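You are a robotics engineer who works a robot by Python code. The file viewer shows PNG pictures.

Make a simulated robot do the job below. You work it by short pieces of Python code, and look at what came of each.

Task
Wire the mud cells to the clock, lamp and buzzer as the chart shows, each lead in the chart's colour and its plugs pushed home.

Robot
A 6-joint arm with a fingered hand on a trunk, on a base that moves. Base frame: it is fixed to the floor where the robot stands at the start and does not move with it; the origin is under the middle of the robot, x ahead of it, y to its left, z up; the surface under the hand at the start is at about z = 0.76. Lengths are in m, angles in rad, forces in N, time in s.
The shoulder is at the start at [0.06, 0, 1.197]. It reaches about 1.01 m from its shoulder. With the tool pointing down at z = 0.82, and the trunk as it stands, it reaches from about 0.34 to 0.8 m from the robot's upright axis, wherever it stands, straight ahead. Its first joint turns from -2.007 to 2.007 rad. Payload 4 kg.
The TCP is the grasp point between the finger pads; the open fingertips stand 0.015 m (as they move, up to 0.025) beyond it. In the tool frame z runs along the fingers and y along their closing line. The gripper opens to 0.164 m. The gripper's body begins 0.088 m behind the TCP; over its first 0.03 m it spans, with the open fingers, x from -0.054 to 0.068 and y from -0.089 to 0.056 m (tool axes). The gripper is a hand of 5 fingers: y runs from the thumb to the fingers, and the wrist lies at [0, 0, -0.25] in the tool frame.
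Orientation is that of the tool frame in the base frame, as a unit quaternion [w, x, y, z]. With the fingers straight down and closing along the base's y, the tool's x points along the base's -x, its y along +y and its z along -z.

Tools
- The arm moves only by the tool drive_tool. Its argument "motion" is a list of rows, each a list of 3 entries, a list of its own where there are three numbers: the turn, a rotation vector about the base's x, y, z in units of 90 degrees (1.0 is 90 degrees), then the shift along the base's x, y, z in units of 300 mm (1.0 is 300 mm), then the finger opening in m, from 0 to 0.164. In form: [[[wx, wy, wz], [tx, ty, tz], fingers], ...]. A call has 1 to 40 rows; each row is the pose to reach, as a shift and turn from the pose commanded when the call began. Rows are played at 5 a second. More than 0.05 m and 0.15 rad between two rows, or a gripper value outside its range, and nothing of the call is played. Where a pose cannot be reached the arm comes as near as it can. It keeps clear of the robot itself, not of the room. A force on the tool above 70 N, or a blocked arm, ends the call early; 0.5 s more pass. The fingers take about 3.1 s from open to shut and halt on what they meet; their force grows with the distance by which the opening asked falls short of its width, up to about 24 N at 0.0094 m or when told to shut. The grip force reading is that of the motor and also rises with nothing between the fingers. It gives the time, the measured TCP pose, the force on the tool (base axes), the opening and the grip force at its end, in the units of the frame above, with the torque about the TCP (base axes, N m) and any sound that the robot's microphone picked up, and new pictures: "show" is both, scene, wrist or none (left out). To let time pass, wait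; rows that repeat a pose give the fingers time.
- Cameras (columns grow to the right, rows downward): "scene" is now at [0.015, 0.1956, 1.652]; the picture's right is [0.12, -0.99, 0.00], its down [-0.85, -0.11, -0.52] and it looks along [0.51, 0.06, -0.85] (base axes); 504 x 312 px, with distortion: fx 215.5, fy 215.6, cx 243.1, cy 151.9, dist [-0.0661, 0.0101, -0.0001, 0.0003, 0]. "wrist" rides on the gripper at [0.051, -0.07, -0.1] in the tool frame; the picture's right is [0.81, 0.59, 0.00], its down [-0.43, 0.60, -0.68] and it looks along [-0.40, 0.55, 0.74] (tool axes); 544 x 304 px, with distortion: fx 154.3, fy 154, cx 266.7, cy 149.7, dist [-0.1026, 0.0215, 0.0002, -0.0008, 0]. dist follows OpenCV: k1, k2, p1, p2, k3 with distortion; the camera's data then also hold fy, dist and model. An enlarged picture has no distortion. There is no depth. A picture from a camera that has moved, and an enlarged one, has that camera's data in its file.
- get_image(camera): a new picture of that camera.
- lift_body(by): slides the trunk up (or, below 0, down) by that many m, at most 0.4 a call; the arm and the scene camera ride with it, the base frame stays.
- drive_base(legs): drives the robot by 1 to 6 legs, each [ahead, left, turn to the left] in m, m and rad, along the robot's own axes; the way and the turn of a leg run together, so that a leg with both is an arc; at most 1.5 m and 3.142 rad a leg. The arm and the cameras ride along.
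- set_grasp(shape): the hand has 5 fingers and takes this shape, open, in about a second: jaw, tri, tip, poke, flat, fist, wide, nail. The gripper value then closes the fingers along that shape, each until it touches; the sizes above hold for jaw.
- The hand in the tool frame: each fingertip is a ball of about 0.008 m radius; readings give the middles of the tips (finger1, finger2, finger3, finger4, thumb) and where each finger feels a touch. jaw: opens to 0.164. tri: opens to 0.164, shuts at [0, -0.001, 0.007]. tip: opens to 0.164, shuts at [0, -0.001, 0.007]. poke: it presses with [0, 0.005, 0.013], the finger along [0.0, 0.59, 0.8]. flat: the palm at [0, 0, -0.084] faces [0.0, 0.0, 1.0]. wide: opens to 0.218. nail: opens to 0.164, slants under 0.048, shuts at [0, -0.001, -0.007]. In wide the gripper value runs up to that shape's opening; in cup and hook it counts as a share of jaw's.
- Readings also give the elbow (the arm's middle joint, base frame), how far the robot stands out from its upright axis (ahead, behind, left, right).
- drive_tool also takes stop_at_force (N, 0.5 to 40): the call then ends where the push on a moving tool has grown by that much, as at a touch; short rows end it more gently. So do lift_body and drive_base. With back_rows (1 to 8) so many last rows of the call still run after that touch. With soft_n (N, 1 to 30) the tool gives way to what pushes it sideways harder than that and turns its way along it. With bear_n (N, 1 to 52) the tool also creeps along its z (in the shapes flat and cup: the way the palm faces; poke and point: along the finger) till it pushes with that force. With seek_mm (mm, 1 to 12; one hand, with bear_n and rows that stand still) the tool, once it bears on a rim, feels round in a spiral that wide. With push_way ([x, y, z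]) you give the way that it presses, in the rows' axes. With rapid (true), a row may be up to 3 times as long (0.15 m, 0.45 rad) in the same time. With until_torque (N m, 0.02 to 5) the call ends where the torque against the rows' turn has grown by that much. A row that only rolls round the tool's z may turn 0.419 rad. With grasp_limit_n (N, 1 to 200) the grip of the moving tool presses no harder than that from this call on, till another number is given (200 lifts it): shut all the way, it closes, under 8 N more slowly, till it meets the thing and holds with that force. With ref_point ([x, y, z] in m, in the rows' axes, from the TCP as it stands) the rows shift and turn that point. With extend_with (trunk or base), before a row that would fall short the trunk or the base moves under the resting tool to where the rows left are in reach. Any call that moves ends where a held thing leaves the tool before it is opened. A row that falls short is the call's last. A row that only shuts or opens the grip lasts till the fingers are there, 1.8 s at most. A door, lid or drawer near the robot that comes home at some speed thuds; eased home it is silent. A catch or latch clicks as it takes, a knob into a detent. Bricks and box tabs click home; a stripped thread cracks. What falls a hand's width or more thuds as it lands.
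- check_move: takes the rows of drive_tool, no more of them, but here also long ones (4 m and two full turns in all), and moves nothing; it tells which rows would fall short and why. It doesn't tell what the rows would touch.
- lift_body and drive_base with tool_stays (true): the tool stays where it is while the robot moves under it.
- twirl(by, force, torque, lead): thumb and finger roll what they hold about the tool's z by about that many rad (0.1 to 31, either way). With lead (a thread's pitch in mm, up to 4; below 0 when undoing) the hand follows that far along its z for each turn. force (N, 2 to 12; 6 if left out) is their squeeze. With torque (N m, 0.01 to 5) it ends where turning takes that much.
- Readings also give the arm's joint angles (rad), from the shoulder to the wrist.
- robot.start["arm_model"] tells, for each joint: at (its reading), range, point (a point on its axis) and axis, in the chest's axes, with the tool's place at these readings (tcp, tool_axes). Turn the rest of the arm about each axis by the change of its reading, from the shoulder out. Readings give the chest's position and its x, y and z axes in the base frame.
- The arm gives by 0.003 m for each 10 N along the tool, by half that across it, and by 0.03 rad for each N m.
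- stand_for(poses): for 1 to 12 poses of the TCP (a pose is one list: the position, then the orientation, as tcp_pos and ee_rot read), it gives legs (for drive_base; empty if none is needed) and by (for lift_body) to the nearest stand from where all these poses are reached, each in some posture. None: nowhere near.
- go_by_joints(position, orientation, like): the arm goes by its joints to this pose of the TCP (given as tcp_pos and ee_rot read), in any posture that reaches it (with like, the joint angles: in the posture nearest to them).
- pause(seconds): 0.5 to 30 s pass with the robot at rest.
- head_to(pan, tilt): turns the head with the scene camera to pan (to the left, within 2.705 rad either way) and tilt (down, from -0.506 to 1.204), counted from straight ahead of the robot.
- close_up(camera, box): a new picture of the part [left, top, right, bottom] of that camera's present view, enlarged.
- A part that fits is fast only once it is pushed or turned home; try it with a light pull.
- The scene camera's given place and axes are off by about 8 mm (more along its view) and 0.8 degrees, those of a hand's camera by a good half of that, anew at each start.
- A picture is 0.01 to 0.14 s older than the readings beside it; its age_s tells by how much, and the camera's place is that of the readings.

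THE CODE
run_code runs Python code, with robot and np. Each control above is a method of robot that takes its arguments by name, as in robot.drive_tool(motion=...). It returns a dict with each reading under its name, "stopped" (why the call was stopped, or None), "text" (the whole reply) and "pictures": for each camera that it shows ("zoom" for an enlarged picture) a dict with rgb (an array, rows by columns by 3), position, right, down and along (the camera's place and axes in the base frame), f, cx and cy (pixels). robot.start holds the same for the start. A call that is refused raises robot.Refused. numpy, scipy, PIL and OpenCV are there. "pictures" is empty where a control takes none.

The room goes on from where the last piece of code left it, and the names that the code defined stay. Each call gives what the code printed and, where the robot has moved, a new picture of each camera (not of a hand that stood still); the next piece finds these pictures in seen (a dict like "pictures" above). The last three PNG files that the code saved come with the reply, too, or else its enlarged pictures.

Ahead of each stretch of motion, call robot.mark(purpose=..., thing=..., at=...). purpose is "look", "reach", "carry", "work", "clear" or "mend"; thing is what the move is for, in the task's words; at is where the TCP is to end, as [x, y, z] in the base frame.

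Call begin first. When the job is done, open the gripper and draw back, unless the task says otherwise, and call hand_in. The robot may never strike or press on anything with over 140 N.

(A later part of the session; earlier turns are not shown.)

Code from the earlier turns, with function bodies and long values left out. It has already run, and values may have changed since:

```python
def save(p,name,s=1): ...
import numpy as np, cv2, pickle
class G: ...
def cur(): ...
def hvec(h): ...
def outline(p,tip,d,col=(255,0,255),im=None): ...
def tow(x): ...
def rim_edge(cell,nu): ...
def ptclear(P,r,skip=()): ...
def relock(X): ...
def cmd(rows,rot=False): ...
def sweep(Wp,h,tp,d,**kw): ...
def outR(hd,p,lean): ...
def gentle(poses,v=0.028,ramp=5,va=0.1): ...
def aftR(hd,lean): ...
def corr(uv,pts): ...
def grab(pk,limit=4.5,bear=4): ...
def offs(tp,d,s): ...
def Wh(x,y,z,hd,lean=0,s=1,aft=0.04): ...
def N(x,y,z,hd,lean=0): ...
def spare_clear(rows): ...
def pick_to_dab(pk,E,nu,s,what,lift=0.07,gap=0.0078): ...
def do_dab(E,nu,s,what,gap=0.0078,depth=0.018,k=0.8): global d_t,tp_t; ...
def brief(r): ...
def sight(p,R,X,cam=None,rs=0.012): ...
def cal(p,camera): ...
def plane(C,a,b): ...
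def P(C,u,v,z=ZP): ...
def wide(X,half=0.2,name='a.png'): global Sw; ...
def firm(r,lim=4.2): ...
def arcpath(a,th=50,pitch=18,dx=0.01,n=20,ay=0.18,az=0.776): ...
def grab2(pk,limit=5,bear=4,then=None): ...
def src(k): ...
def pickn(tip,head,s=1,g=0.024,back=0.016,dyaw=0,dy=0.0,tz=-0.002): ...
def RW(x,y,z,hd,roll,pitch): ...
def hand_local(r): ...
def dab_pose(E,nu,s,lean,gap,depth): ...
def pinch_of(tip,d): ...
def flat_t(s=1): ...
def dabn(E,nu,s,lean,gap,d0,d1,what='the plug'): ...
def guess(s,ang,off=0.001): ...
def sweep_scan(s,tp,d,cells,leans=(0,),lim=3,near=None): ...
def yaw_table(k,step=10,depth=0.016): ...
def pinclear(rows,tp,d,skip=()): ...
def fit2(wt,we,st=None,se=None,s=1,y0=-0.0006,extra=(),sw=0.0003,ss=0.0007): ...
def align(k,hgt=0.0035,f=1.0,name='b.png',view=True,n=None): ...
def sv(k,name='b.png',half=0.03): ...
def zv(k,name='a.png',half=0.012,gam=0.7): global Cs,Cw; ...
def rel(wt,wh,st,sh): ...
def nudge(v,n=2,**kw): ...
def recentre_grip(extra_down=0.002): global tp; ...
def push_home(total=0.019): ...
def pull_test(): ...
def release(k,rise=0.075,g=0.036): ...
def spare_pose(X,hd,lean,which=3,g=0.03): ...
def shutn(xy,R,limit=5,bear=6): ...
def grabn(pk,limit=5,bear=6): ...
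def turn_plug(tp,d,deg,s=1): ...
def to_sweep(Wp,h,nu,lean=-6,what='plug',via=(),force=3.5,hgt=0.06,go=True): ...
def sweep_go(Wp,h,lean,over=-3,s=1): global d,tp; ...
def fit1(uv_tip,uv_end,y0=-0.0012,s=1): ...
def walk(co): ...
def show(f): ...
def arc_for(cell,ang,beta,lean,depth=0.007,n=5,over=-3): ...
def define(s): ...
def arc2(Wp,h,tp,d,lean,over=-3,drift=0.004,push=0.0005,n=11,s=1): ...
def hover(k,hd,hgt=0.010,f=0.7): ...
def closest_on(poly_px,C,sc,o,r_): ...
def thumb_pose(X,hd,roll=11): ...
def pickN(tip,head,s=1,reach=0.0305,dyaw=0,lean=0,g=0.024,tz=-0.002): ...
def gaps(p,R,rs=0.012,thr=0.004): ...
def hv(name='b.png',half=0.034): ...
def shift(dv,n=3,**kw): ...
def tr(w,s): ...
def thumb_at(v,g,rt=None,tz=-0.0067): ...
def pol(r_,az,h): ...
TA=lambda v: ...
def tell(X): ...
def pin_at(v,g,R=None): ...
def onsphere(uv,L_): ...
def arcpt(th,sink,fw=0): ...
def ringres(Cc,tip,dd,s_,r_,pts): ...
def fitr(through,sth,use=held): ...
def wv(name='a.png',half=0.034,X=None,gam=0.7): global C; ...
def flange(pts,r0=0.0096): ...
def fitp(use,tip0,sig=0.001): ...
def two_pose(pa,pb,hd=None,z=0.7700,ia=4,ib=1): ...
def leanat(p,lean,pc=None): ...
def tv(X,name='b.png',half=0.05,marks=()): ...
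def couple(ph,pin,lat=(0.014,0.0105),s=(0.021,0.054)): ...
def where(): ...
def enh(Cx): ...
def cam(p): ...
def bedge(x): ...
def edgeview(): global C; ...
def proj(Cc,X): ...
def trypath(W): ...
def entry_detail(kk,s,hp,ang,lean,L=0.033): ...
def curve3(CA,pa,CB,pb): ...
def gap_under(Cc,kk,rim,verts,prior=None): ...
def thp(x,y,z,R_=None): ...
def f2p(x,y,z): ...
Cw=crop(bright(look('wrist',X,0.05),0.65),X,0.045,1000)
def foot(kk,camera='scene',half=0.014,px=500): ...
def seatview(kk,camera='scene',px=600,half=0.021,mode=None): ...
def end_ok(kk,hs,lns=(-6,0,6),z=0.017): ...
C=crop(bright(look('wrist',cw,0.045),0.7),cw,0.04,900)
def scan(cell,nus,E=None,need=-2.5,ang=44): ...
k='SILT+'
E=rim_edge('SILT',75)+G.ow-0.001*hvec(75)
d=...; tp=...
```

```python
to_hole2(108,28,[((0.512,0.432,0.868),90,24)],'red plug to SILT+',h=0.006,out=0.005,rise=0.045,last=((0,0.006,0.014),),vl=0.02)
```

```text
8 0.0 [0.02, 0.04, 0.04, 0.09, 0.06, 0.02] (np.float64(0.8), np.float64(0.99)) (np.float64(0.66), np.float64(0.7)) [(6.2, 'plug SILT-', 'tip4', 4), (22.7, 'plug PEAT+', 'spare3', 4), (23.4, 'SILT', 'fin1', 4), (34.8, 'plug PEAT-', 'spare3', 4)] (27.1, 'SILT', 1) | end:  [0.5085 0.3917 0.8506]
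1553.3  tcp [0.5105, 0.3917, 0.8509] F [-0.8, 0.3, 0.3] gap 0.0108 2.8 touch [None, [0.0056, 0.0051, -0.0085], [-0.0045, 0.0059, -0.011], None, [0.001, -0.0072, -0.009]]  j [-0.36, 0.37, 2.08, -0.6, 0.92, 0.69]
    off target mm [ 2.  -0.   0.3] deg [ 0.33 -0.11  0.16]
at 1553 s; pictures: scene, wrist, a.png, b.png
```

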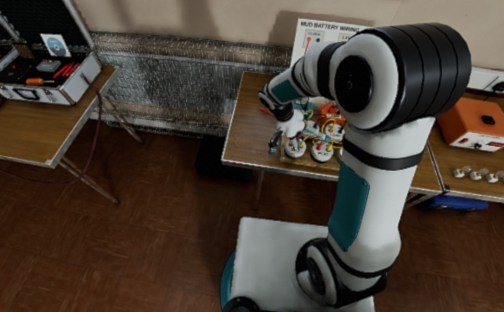

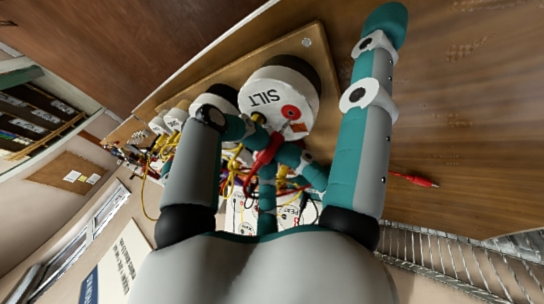

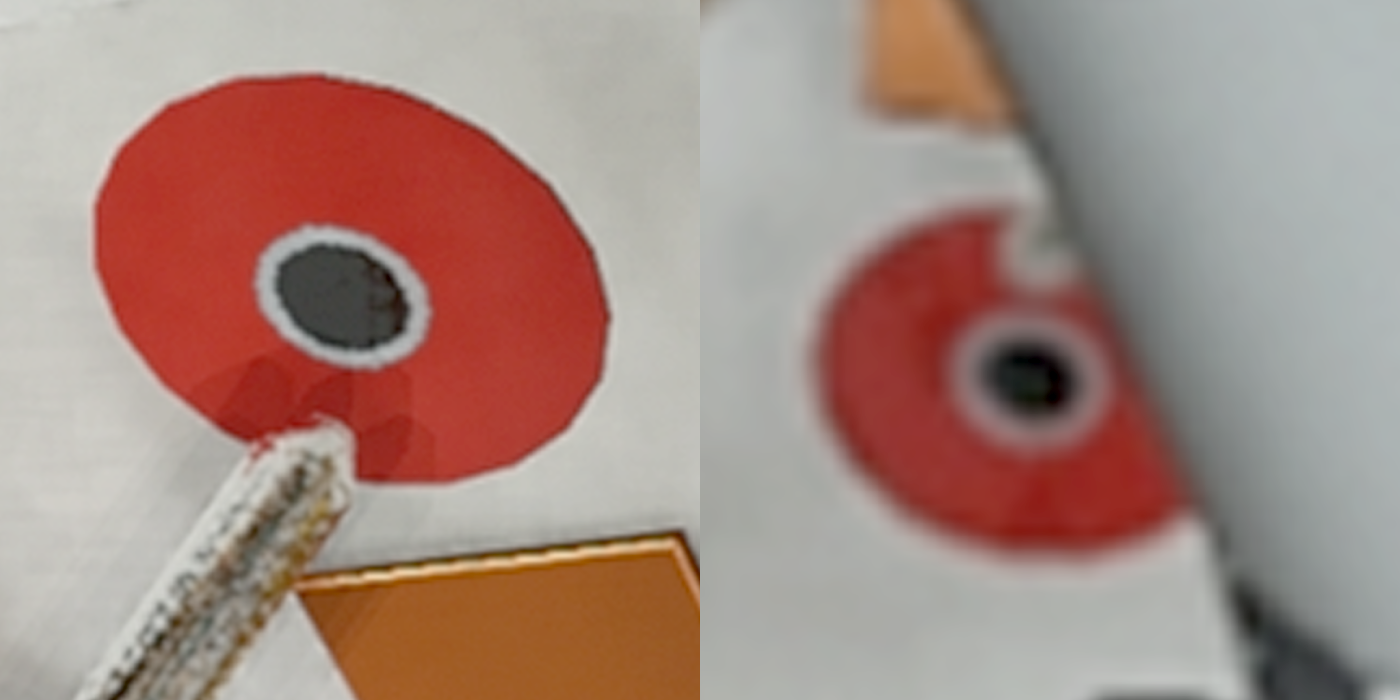

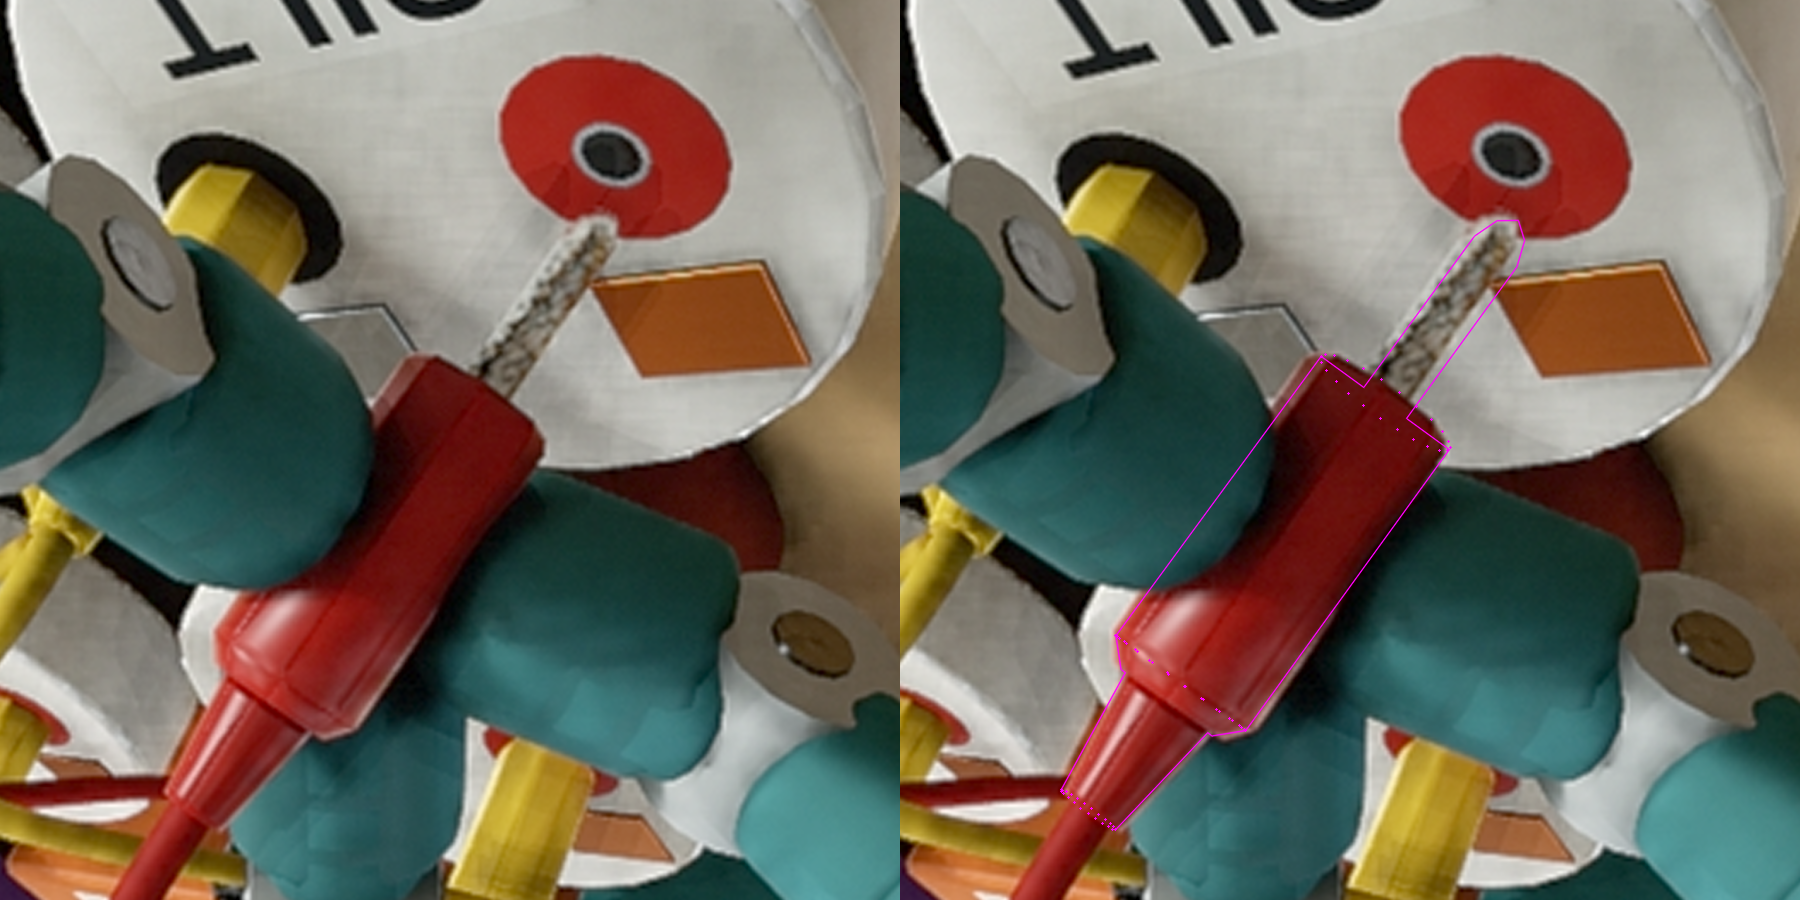

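```python
tp,d=fitR({'bot':[(412,356),(544,450)],'sh':[(216,634),(356,730)],'bb':[(230,678),(308,733)],'be':[(166,790),(219,829)]},pts=[(0,(610,217))])
e1=off5((338,420),(342,296))
m=rel((338,420),(342,296),(1012,290),(1030,379));e2=m-G.R.apply(d)*0.0013;print(e2*1000,G.R.apply(d))
```

```text
tip [ 0.028  -0.0045  0.0127] down 40.0 side -5.0 pinch [ 0.001  -0.0014 -0.0099] reach 0.0354 offs -1.6 rms 1.42 tips [np.float64(0.0126), np.float64(0.0125), np.float64(0.0107)]
   flange 136 [-0.03 -1.17  0.67] rms 0.033
   tip [2.  0.3 4.5] off the ray 0.6 e [ 2.2 -0.1  5.7] slant 67.2
tip - hole mm [0.09 2.03 6.48] miss 0.08 model [ 2.4 -1.1  5.6]
[0.2466 1.5545 7.6746] [-0.1214  0.3677 -0.922 ]
at 1553 s; pictures: none, as the robot has not moved
```

```python
e=np.array([0.0011,0.0008,0.0068]);Harm=tow(tp-d*0.0013)-e
down5(e,'red plug',z=-0.0010,fwd=0.0)
F=flange(Cw,P(Cw,340,290,0.821));zz(F,'b.png',gain=200)
```

```text
1554.5  tcp [0.5089, 0.3917, 0.8437] F [-0.2, -0.9, -0.5] gap 0.0108 3.6 touch [None, [0.0053, 0.0047, -0.0077], [-0.0051, 0.0061, -0.0106], None, [0.0013, -0.0071, -0.0094]]  j [-0.36, 0.38, 2.09, -0.61, 0.9, 0.7]
    off target mm [1.5 0.8 0.9] deg [ 0.31 -0.13  0.09]
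    [0.0, -0.1, 0.0] by the arm [-0.5  0.8 -0.4]
   flange 132 [-0.9  -0.36  1.62] rms 0.041
at 1555 s; pictures: scene, wrist, a.png, b.png
```

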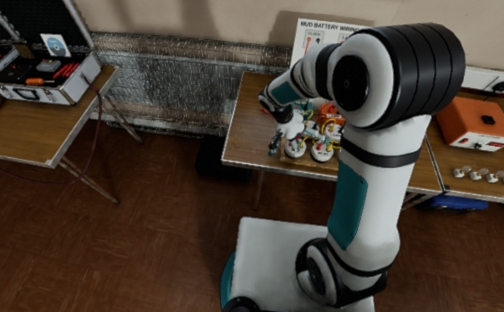

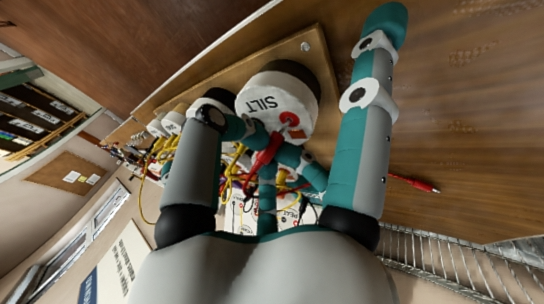

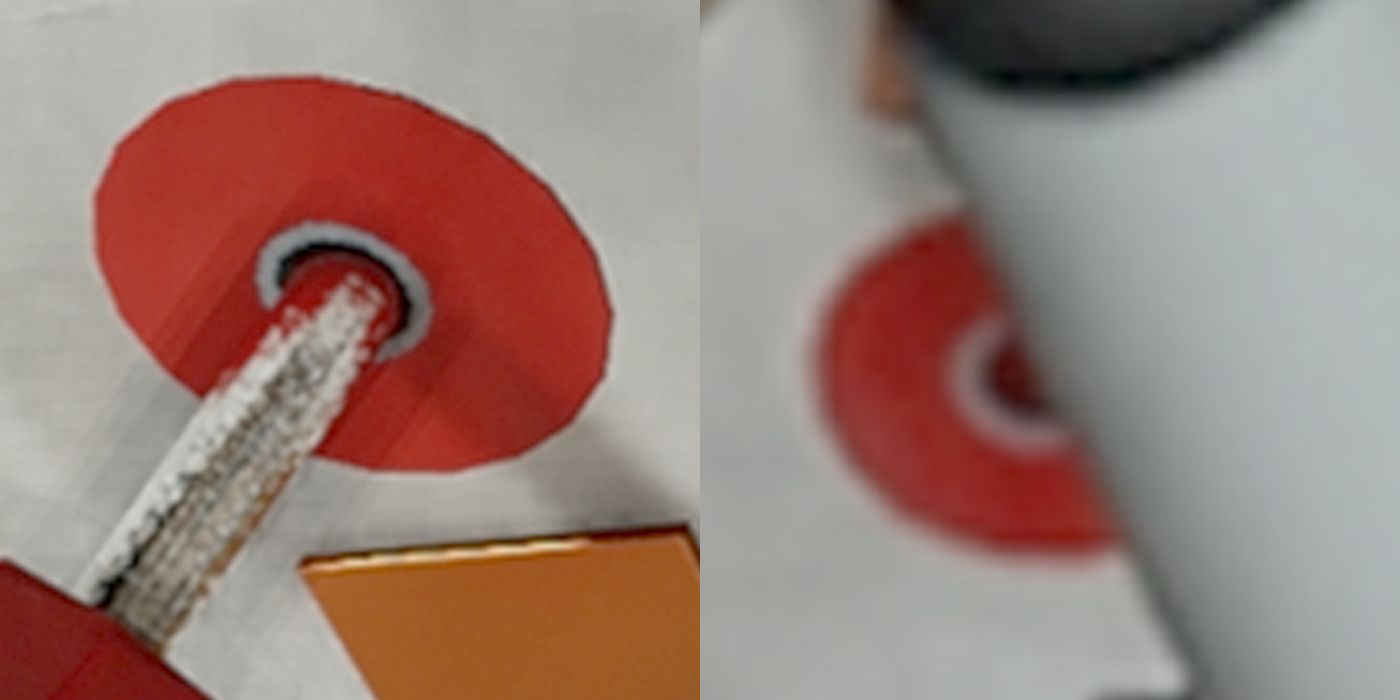

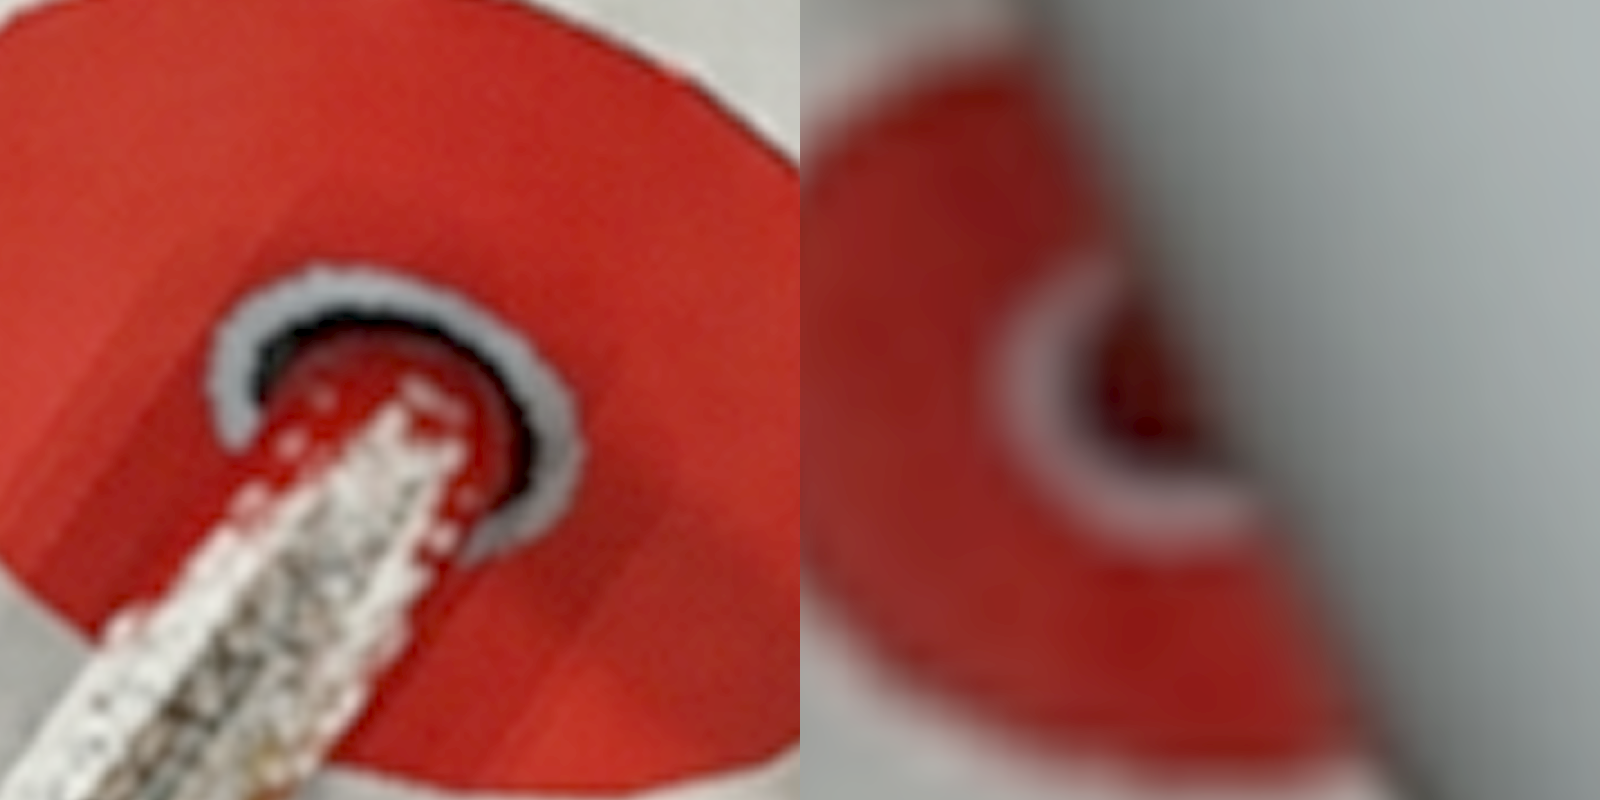

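```python
stand3(83,z1=-0.0054,dg=0.0014)
```

```text
0.0094 [(8.0, 'plug SILT-', 'tip4', 0), (14.8, 'SILT', 'fin1', 3), (29.6, 'table', 'spare0', 3)]
1556.4  tcp [0.5061, 0.4003, 0.841] F [2.0, 0.0, 1.5] gap 0.0095 1.1 touch [None, [0.0052, 0.0059, -0.0054], None, None, [0.0027, -0.0054, -0.006]]  j [-0.39, 0.39, 2.08, -0.6, 0.91, 0.72]
    off target mm [ 1.7  0.4 -0.8] deg [ 0.31 -0.13  0.09]
    [1.01, -0.48, 0.53] [[0.1049, -0.0341, -0.0036], [0.0077, 0.011, -0.0072], [-0.0073, 0.0086, -0.0085], [-0.1045, -0.034, -0.0027], [0.0009, -0.0121, -0.0084]]
at 1556 s; pictures: scene, wrist, a.png
```

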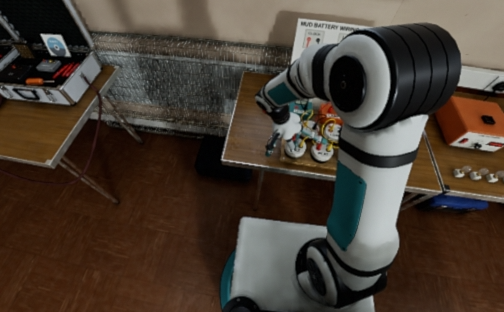

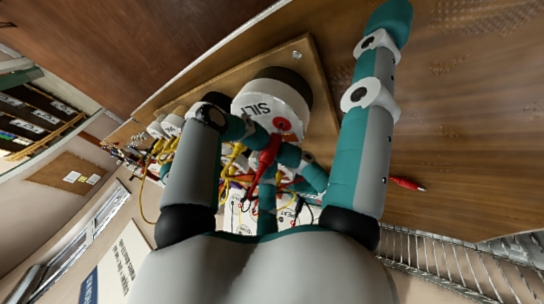

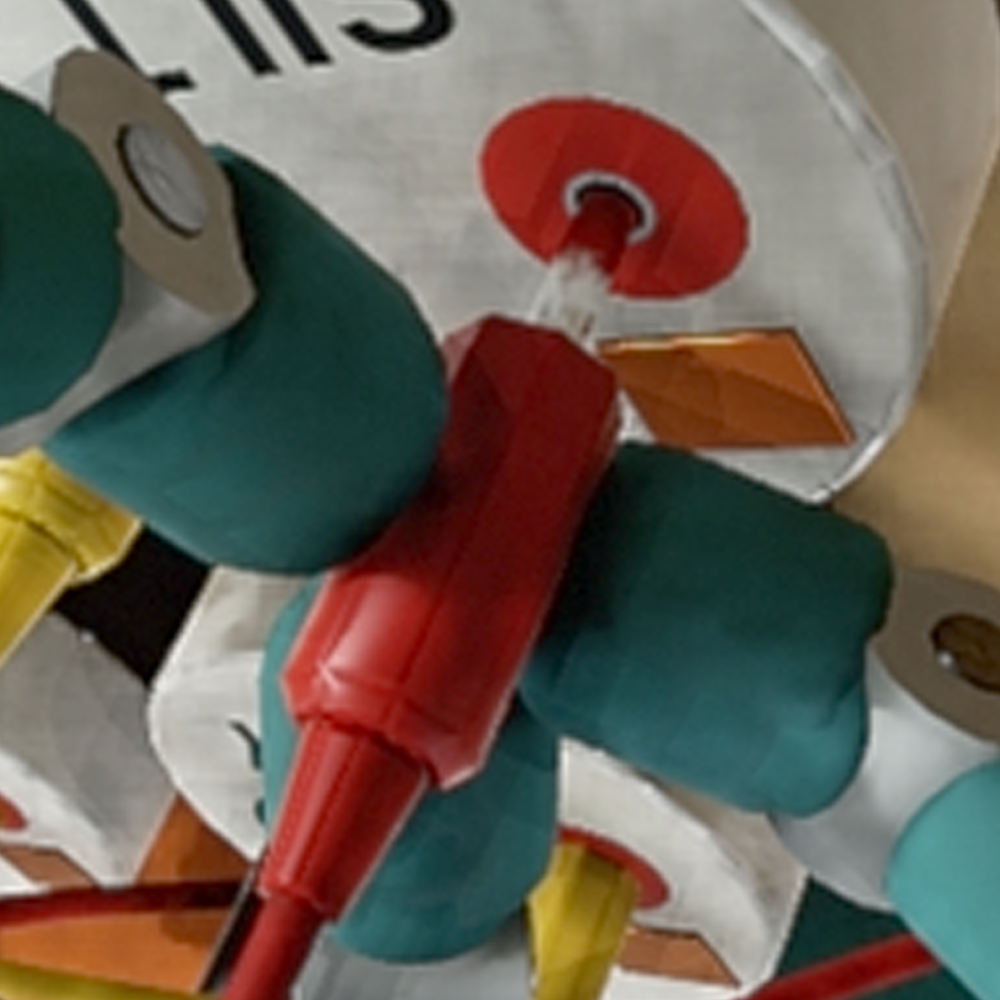

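```python
Hh=flange(C,P(C,611,210,0.821))
rg={'bot':[(620,415),(490,316)],'sh':[(282,682),(482,768)],'bb':[(304,728),(430,780)],'be':[(258,884),(338,920)]}
pa_,ax=fitT(rg,depth=0.004,c0=(0.003,-0.0005,-0.008));q,s_=where()
```

```text
flange 132 [ 0.12 -1.92 -1.16] rms 0.038
depth 4.4 lean 7.2 toward -39.0 axis [ 0.098 -0.08   0.992] rms 0.86 [-1.   1.5  1.1  2.1 -0.4 -0.1  0.6 -0.  -0.2 -0.8 -0.   0.1 -0.3 -0.3] pinch [ 3.  -2.4 26.8]
axis at the tips (tool) [ 3.3 -1.  -7.8] reach 31.1
at 1556 s; pictures: b.png
```

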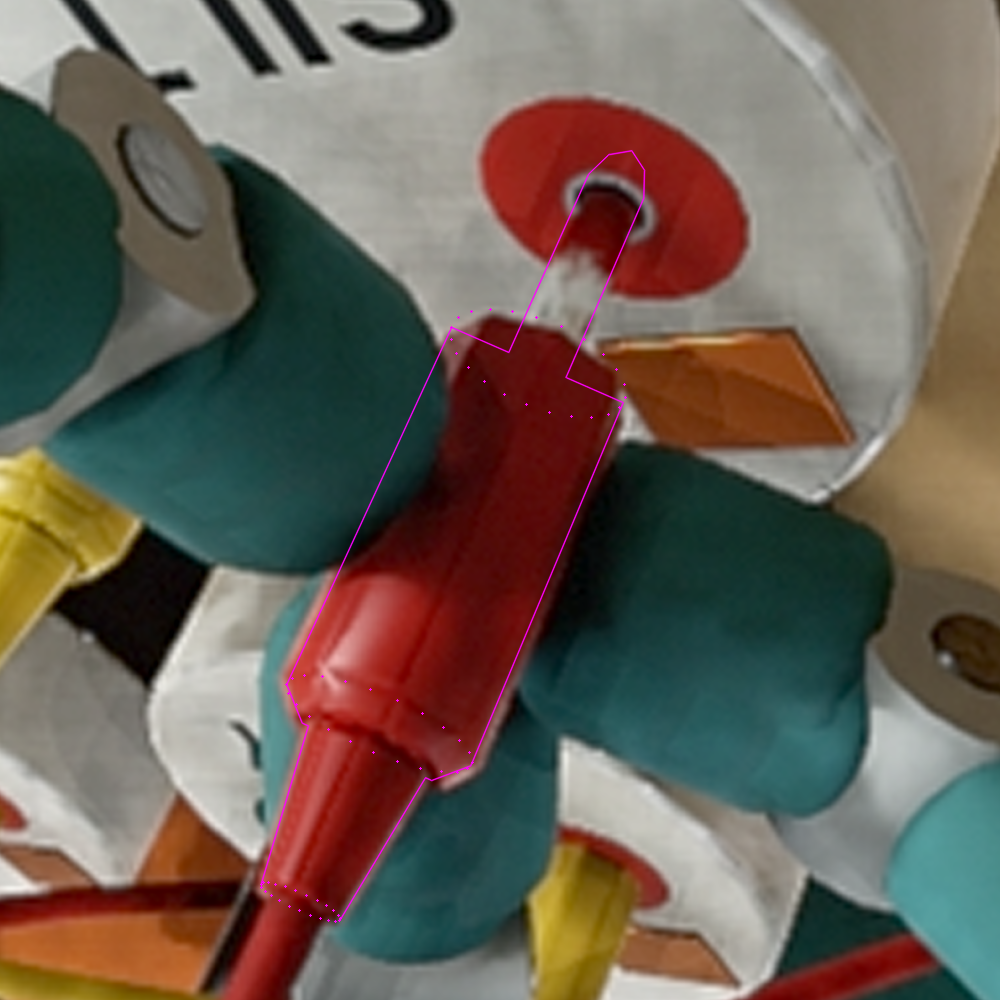

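```python
define('''
def start4(sd,down=0.0075,grip=7,gam=0.7):
    a=cur();sd=np.array(sd,float)
    robot.mark(purpose='work',thing='push the plug into '+k.replace('-','−'),at=[float(v) for v in a[0]+sd-UP*down])
    rows=[(a[0]+sd*0.5-UP*0.0008,a[1],gq),(a[0]+sd*0.9-UP*0.002,a[1],gq),(a[0]+sd-UP*0.003,a[1],gq),(a[0]+sd-UP*0.003,a[1],0.0)]+[(a[0]+sd-UP*z_,a[1],0.0) for z_ in (0.0045,0.006,down,down,down)]
    G.spare='now';print(worst(rows,rs=0.013)[:3])
    r=play(rows,stop_at_force=7,grasp_limit_n=grip);print(r.get('mean force'),G.tips.round(4).tolist());big(gam);return r
''')
start4((-0.0019,0.0018,0))
```

```text
[(7.4, 'SILT', 'fin1', 6), (11.0, 'plug PEAT+', 'spare3', 6), (13.6, 'plug SILT-', 'tip2', 0)]
1558.9  tcp [0.5045, 0.4026, 0.8351] F [-0.6, -1.0, 3.4] gap 0.0094 6.9 touch [None, [0.0038, 0.0057, -0.0073], [-0.0008, 0.006, -0.0092], None, [0.0039, -0.006, -0.0045]]  j [-0.39, 0.4, 2.09, -0.6, 0.9, 0.74]
    off target mm [2.  0.9 0.8] deg [ 0.31 -0.13  0.09]
[-0.24, -0.56, 2.57] [[0.0963, -0.0313, 0.001], [0.0066, 0.0103, -0.0075], [-0.0077, 0.007, -0.0088], [-0.0976, -0.0321, 0.001], [-0.0001, -0.0104, -0.0084]]
at 1559 s; pictures: scene, wrist, a.png
```

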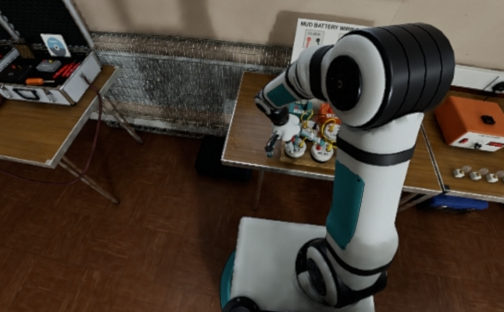

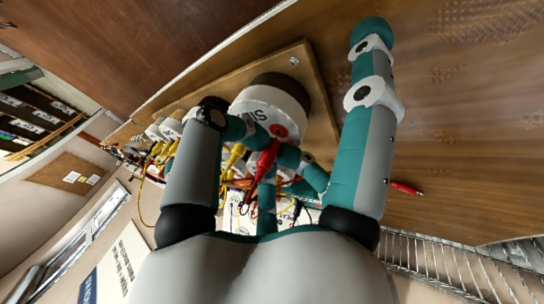

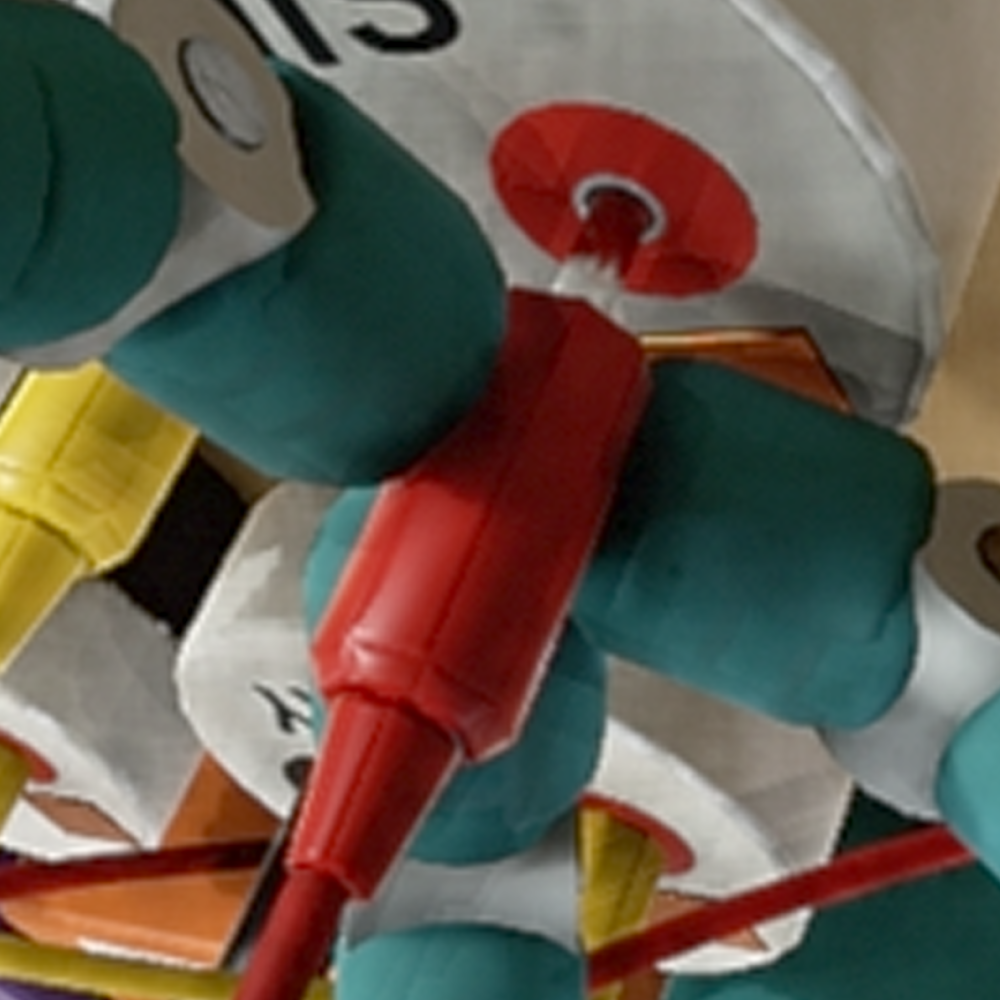

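```python
for f in ['flange','fitT','upright2','fitH','where','finish2','pull3','reseat','leave','big']:
    try:
        show(globals()[f])
    except Exception as ex:
        print(f,'ERR',ex)
print(cur(), k)
```

```text
def flange (Cc, H0, red=True, R=0.00925, show_=None) : IMPORT_NAME; IMPORT_FROM; map_coordinates=('map_coordinates',); 0; im=gaussian_filter(Cc['rgb'].astype(float),(1.2, 1.2, 0)); if_false red>L124; >L158; L124: L158: s=-im.mean(2); pts=[]; L248: for np.radians(np.arange(0,360,2.5)); an=it; rr=np.linspace(0.0078,0.0107,59); uv=proj(Cc,(H0+np.outer(rr,[np.cos(an),np.sin(an),0]))); v=map_coordinates(s,[uv[(slice(None,None),1)],uv[(slice(None,None),0)]],order=1); b=v[-8:].mean(); a=v[:8].mean(); if_false red>L594; >L596; L594: L596: if_true (45(<)60)>L696; if_true (v[-8:].std()(>)6)>L696; if_false (v[:8].std()(>)10)>L700; L696: >L248; L700: i=np.argmax((v<((a+b)/2))); if_false (i(<)1)>L776; >L248; L776: f=((v[(i-1)]-((a+b)/2))/(v[(i-1)]-v[i])); pts.append((uv[(i-1)]+((uv[i]-uv[(i-1)])*f))); >L248; L914: (a-b); pts=np.array(pts); L972: for []; p_=it; append ray(*[Cc]+p_,**); >L972; L1006: O=pts; p_=~; o=O[0][0]; L1074: for []; x=it; append x[1]; >L1074; L1094: x=O; D=(im[(Ellipsis, 0)]-im[(Ellipsis, 1)])(np.array); MAKE_FUNCTION; SET_FUNCTION_ATTRIBUTE; f=<code>; so=least_squares(f,H0,x_scale=0.001,loss='soft_l1',f_scale=0.08); print('   flange',len(pts),((so.x-SOCK[k])*1000).round(2),'rms',np.std(so.fun).round(3)); return so.x; (D,R,o); p_=?

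def fitT (rings, rim=None, depth=0.004, sg=0.0006, c0=None) : Cc=C; if_none rim>L302; L80: for []; p_=it; append 0.821; append P(*[Cc]+p_,**)[:2]; >L80; L124: p_=rim; Q=?(np.array); MAKE_FUNCTION; SET_FUNCTION_ATTRIBUTE; so=(Q)(<code>,(SOCK[k][:2]+G.ow[:2]),x_scale=0.001); Hh=np.r_[(so.x,0.821)]; L302: Hc=((Hh+cur()[0])-G.p); T=G.tips[(1, 2, 4)]; if_not_none c0>L568; MAKE_FUNCTION; SET_FUNCTION_ATTRIBUTE; so=(T)(<code>,(0, 0, 0.012),x_scale=0.001); c0=np.r_[(so.x[:2],T[(slice(None,None),2)].mean())]; L568: cw=tow(np.array(c0)); MAKE_FUNCTION; SET_FUNCTION_ATTRIBUTE; un=<code>; MAKE_FUNCTION; SET_FUNCTION_ATTRIBUTE; f=<code>; x=np.zeros(5); L724: for range(25); it=it; r0=f(x); L810: for []; i=it; append ((f((x+(0.3*np.eye(5)[i])))-f((x-(0.3*np.eye(5)[i]))))/0.6); >L810; L970: i=range(5); J_=~(np.array).T; st=-np.linalg.solve(((J_.T@J_)+(0.02*np.eye(5))),(J_.T@r0)); x=(x+(st*min(1,(3/max(1e-09,np.abs(st).max()))))); if_true (np.abs(st).max()(<)0.02)>L1386; >L724; L1386: (Cc,cw,rings,sg,un); >L1394; L1390: (depth); L1394: U=un(x); a=U0; ax=U1; print('depth',round(((depth*1000)+x[2]),1),'lean',np.degrees(np.arccos(ax[2])).round(1),'toward',np.degrees(np.arctan2(ax[1],ax[0])).round(0),'axis',ax.round(3),'rms',np.sqrt(np.mean((f(x)**2))).round(2),f(x).round(1),'pinch',((cw-Hh)*1000).round(1)); save(outline(Cc,a,-ax),'b.png'); return (a,ax); least_squares; p_=least_squares

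def upright2 (hd, zz, lean=0, g=0.024, n=4, go=True) : a=cur(); pc=np.array((0, -0.001, -0.0076)); R=leanR(hd,1,lean); c0=(a[0]+a[1].apply(pc)); c1=(Hc+(ax*(zz/1000))); sl=Slerp([0,1],Rot.concatenate([a[1],R])); rows=[(a[0],a[1],g)]; L340: for np.linspace(0,1,(n+1))[1:]; u=it; c=(c0+((c1-c0)*min(1,(u*1.4)))); rows.append(((c-sl(u).apply(pc)),sl(u),g)); >L340; L492: G.spare='out'; w=worst(rows[1:],rs=((g/2)+0.0076)); w0=worst(rows[:1],rs=((g/2)+0.0076)); G.spare='now'; print('   from',((c0-Hc)*1000).round(1),w[:3],w0[:2]); if_true go>L724; return rows; L724: L830: for []; v=it; append float(v); >L830; L862: v=rows[-1][0]; ?(purpose=robot.mark,thing='reach',at=('upper body of the plug in '+k.replace('-','−'))); r=play((rows+[rows[-1]]),stop_at_force=8); big(); return r; v=?

def fitH (rings, rim=None, pts=(), Cc=None, depth=0.004) : if_true Cc>L42; Cc; L42: Cc=C; if_none rim>L470; L94: for []; p_=it; append 0.821; append P(*[Cc]+p_,**)[:2]; >L94; L138: p_=rim; Q=?(np.array); MAKE_FUNCTION; SET_FUNCTION_ATTRIBUTE; so=(Q)(<code>,(SOCK[k][:2]+G.ow[:2]),x_scale=0.001); Hh=np.r_[(so.x,0.821)]; print('hole',((Hh-SOCK[k])*1000).round(1),(so.fun*1000).round(1)); L470: Hc=((Hh+cur()[0])-G.p); MAKE_FUNCTION; SET_FUNCTION_ATTRIBUTE; un=<code>; MAKE_FUNCTION; SET_FUNCTION_ATTRIBUTE; f=<code>; x=np.zeros(5); L638: for range(25); it=it; r0=f(x); L724: for []; i=it; append ((f((x+(0.3*np.eye(5)[i])))-f((x-(0.3*np.eye(5)[i]))))/0.6); >L724; L884: i=range(5); J_=~(np.array).T; st=-np.linalg.solve(((J_.T@J_)+(0.02*np.eye(5))),(J_.T@r0)); x=(x+(st*min(1,(3/max(1e-09,np.abs(st).max()))))); if_true (np.abs(st).max()(<)0.02)>L1300; >L638; L1300: (Cc,pts,rings,un); >L1308; L1304: (depth); L1308: U=un(x); a=U0; ax=U1; print('depth',round(((depth*1000)+x[2]),1),'lean',np.degrees(np.arccos(ax[2])).round(1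),'toward',np.degrees(np.arctan2(ax[1],ax[0])).round(0),'axis',ax.round(3),'rms',np.sqrt(np.mean((f(x)**2))).round(2)); save(outline(Cc,a,-ax),'b.png'); return (a,ax); least_squares; p_=?

def where () : s_=((totool(pa_)[2]-G.tz)/-G.R.inv().apply(ax)[2]); q=totool((pa_+(ax*s_))); print('axis at the tips (tool)',(q*1000).round(1),'reach',round((s_*1000),1)); return (q,s_)

def finish2 (dz=0.0, lean=0) : U=where(); q=U0; s_=U1; dep=((Hh-pa_)@ax); if_true (np.linalg.norm(q[:2])(>)0.011)>L176; if_false (0.031(<)(s_+dz))>L174; if_true ((s_+dz)(<)0.041)>L200; >L176; L174: L176: print('NOT MOVED'); return; L200: L336: for []; v=it; append float(v); >L336; L368: v=(SOCK[k]+(UP*0.01)); ?(purpose=robot.mark,thing='work',at=('push the plug home in '+k.replace('-','−'))); good=shut_on2(q,dz); print('   ',good,G.tips[(1, 2, 4)].round(4).tolist()); r=None; if_false good>L628; r=press((0.0207-dep),lean,grip=20,stop=16); print('   heard',r.get('heard')); L628: big(0.5); return r; v=?

def pull3 (want=2.0, first=0.4, rise=0.0028) : if_true G.r.get('mean force')>L114; G.r.get('mean force'); L114: F=G.r['force'][2]; tot=0; h=max(0.0015,((F*first)/1000)); log=[]; L306: for []; v=it; append float(v); >L306; L338: v=(G.p+(UP*0.002)); ?(purpose=robot.mark,thing='work',at=('light pull on the plug in '+k.replace('-','−'))); z0=(G.p[2]+(max(0,F)*0.0001)); L444: for range(5); i=it; a=cur(); if_false (h(>)0.003)>L524; >L526; L524: L526: r=[up(a,(h*0.55))](([]+([up(a,h)]*3)),quiet=True); tot=(tot+=h); if_false r.get('mean force')>L632; >L646; L632: L646: f=r['force'][2]; log.append((round((tot*1000),1),round(f,1),round((float((G.p[2]-z0))*1000),1))); if_true (f(<)-want)>L882; if_false ((G.p[2]-z0)(>)rise)>L886; L882: r['mean force'][2]; >L976; L886: h=float(np.clip((((f+want)+0.4)*0.0005),0.001,0.003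)); >L444; L972: play; L976: print('   pull (up, Fz, rose)',log,r.get('heard')); return f; v=?

def reseat (h=0.0095) : a=cur(); L144: for []; v=it; append float(v); >L144; L176: v=G.p; ?(purpose=robot.mark,thing='work',at=('push the plug home in '+k.replace('-','−'))); L214: for []; f=it; append up(a,(-h*f)); >L214; L254: f=(0.4, 0.75, 1, 1, 1); r=?(play,quiet=True); print('   reseat',r.get('mean force'),r.get('heard')); return r; v=?

def leave (steps, g=0.03, stop=2.0, hd=None) : a=cur(); F=max(0,G.r['force'][2]); a=((a[0]+((UP*F)*0.0004)),a[1],0.0); h0=headof(G.R); L218: for []; s__=it; if_false (len(s__)(>)3)>L340; >L342; L340: L342: append (downR,s__[3](h0),g); >L218; L360: (a[0]+np.array(s__[:3],float)); s__=~; W=([(a[0],a[1],g)]+steps); rows=resample(smooth(W),vl=0.012,va=0.08); G.spare='out'; print('   ',worst(rows[2:],rs=((g/2)+0.008))[:3]); G.spare='now'; L628: for []; v=it; append float(v); >L628; L660: v=W[-1][0]; ?(purpose=robot.mark,thing='clear',at=('plug in '+k.replace('-','−'))); play([a,(a[0],a[1],g)],grasp_limit_n=200,quiet=True); r=play(rows,stop_at_force=stop); if_false (k not in G.done)>L852; G.done.append(k); L852: return r; s__=?

def big (gam=0.7, half=0.03, z=0.024, name='a.png') : X=((SOCK[k]+G.ow)+(UP*z)); C=crop(bright(look('wrist',X,(half*1.5)),gam),X,half,1000); save(C['rgb'],name); return

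(array([0.5025, 0.4017, 0.8343]), Rotation.from_matrix(array([[-0.0828,  0.9956,  0.044 ],
                            [ 0.8791,  0.0938, -0.4674],
                            [-0.4695, -0.    , -0.8829]])), 0.0) SILT+
at 1559 s; pictures: none, as the robot has not moved
```

```python
big()
Hh=flange(C,P(C,619,210,0.821))
rg={'bot':[(651,372),(570,296)],'sh':[(312,650),(512,745)],'bb':[(332,700),(462,755)],'be':[(288,860),(368,898)]}
pa_,ax=fitT(rg,depth=0.008,c0=(0.003,-0.0005,-0.008))
print(G.tips.round(4))
```

```text
flange 132 [-0.05 -0.9   0.05] rms 0.05
depth 7.0 lean 3.8 toward -29.0 axis [ 0.057 -0.032  0.998] rms 0.85 [-0.4  1.5  0.9  2.3 -0.2 -0.   0.6 -0.4 -0.8 -0.6  0.  -0.3  0.3  0.1] pinch [ 1.6 -1.1 19.7]
[[ 0.0963 -0.0313  0.001 ]
 [ 0.0066  0.0103 -0.0075]
 [-0.0077  0.007  -0.0088]
 [-0.0976 -0.0321  0.001 ]
 [-0.0001 -0.0104 -0.0084]]
at 1559 s; pictures: a.png, b.png
```

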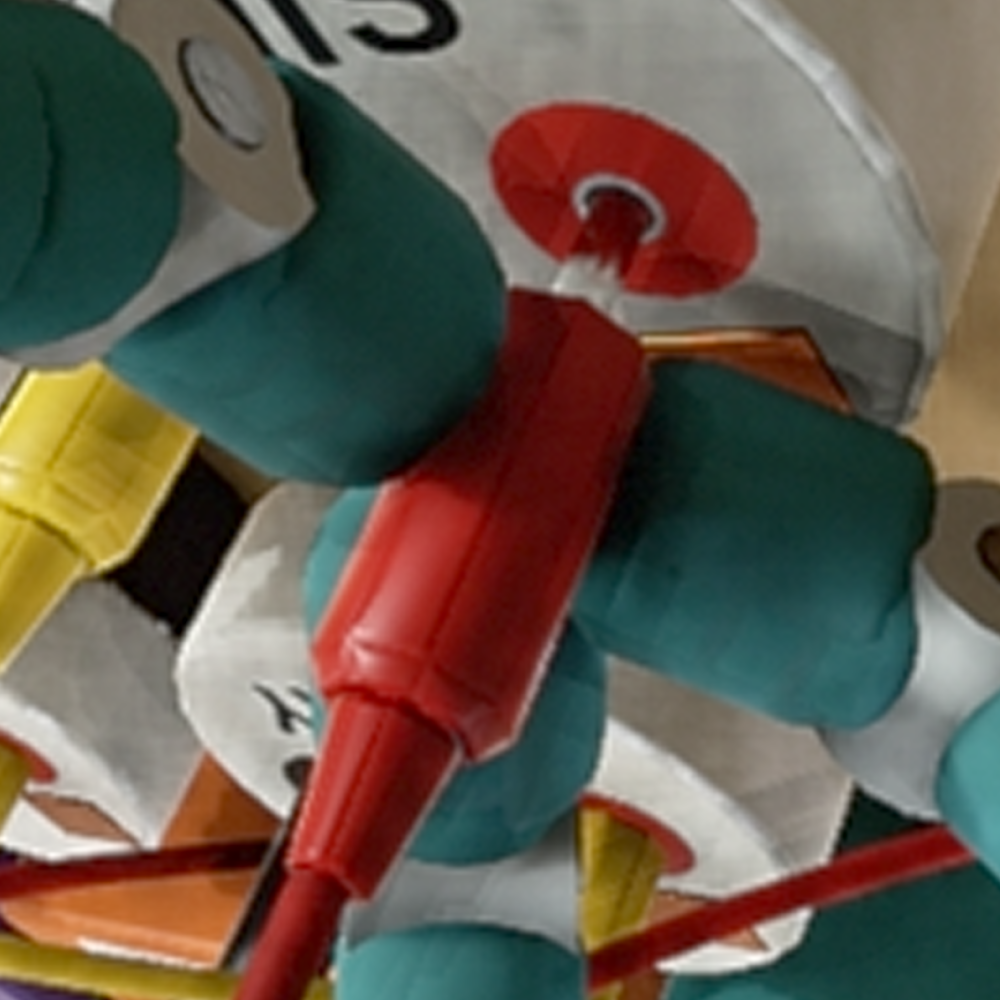

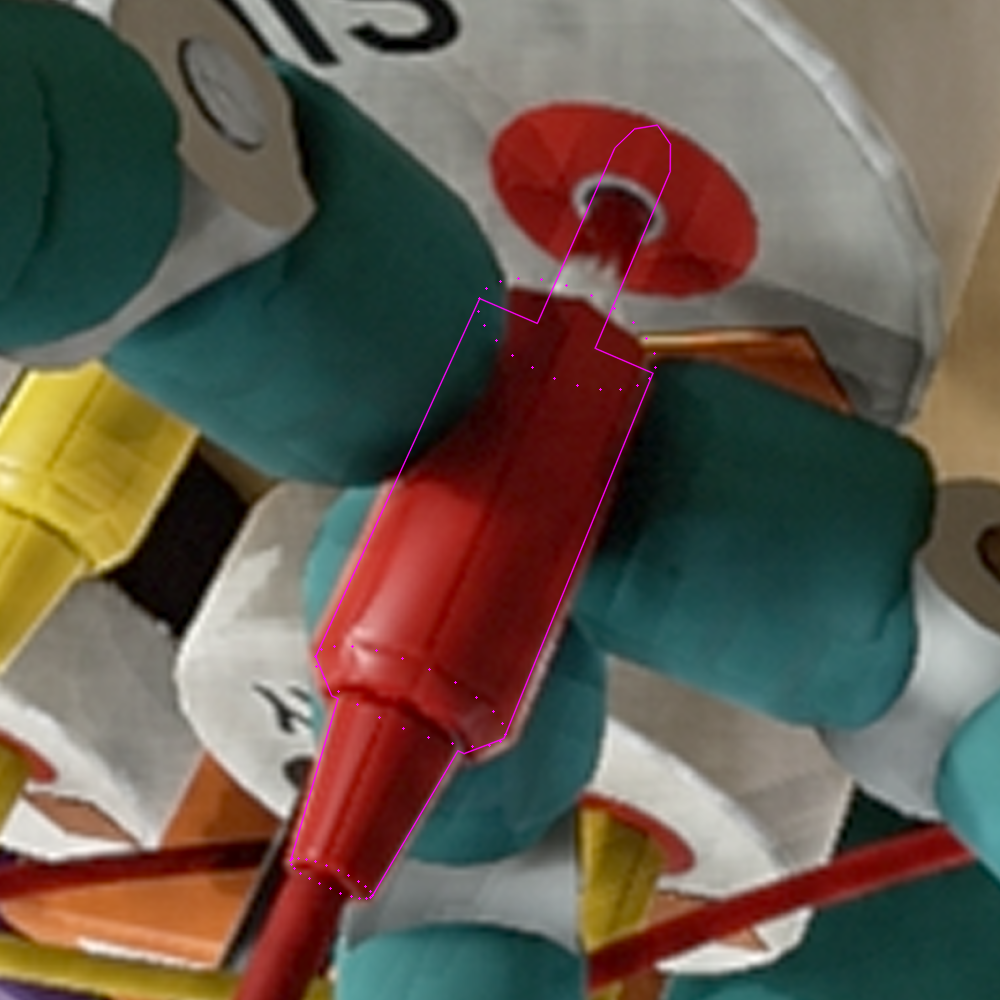

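```python
for hd in (70,75,80,85):
    print(hd); upright2(hd,28.5,4,g=0.024,n=6,go=False)
r=upright2(80,28.5,4,g=0.024,n=6)
print(r.get('stopped'), r.get('force'))
```

```text
70
   from [ 1.4 -3.9 20.7] [(5.9, 'plug SILT-', 'tip2', 5), (9.1, 'SILT', 'tip1', 0), (24.6, 'plug PEAT+', 'spare3', 0)] [(6.4, 'SILT', 'tip1', 0), (14.4, 'plug SILT-', 'tip2', 0)]
75
   from [ 1.4 -3.9 20.7] [(8.1, 'plug SILT-', 'tip2', 5), (9.1, 'SILT', 'tip1', 0), (23.6, 'plug PEAT+', 'spare3', 0)] [(6.4, 'SILT', 'tip1', 0), (14.4, 'plug SILT-', 'tip2', 0)]
80
   from [ 1.4 -3.9 20.7] [(9.0, 'SILT', 'tip1', 0), (10.4, 'plug SILT-', 'tip2', 5), (22.3, 'plug PEAT+', 'spare3', 1)] [(6.4, 'SILT', 'tip1', 0), (14.4, 'plug SILT-', 'tip2', 0)]
85
   from [ 1.4 -3.9 20.7] [(9.0, 'SILT', 'tip1', 0), (12.4, 'plug SILT-', 'tip2', 5), (19.6, 'plug PEAT+', 'spare3', 2)] [(6.4, 'SILT', 'tip1', 0), (14.4, 'plug SILT-', 'tip2', 0)]
   from [ 1.4 -3.9 20.7] [(9.0, 'SILT', 'tip1', 0), (10.4, 'plug SILT-', 'tip2', 5), (22.3, 'plug PEAT+', 'spare3', 1)] [(6.4, 'SILT', 'tip1', 0), (14.4, 'plug SILT-', 'tip2', 0)]
1561.6  tcp [0.5043, 0.4071, 0.8418] F [0.2, 0.4, 0.4] gap 0.0244 0.1 touch None  j [-0.18, 0.3, 2.12, -0.09, 0.74, 0.42]
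    off target mm [ 1.9 -0.4  0.6] deg [ 0.31 -0.29  0.1 ]
None [0.2, 0.4, 0.4]
at 1562 s; pictures: scene, wrist, a.png
```

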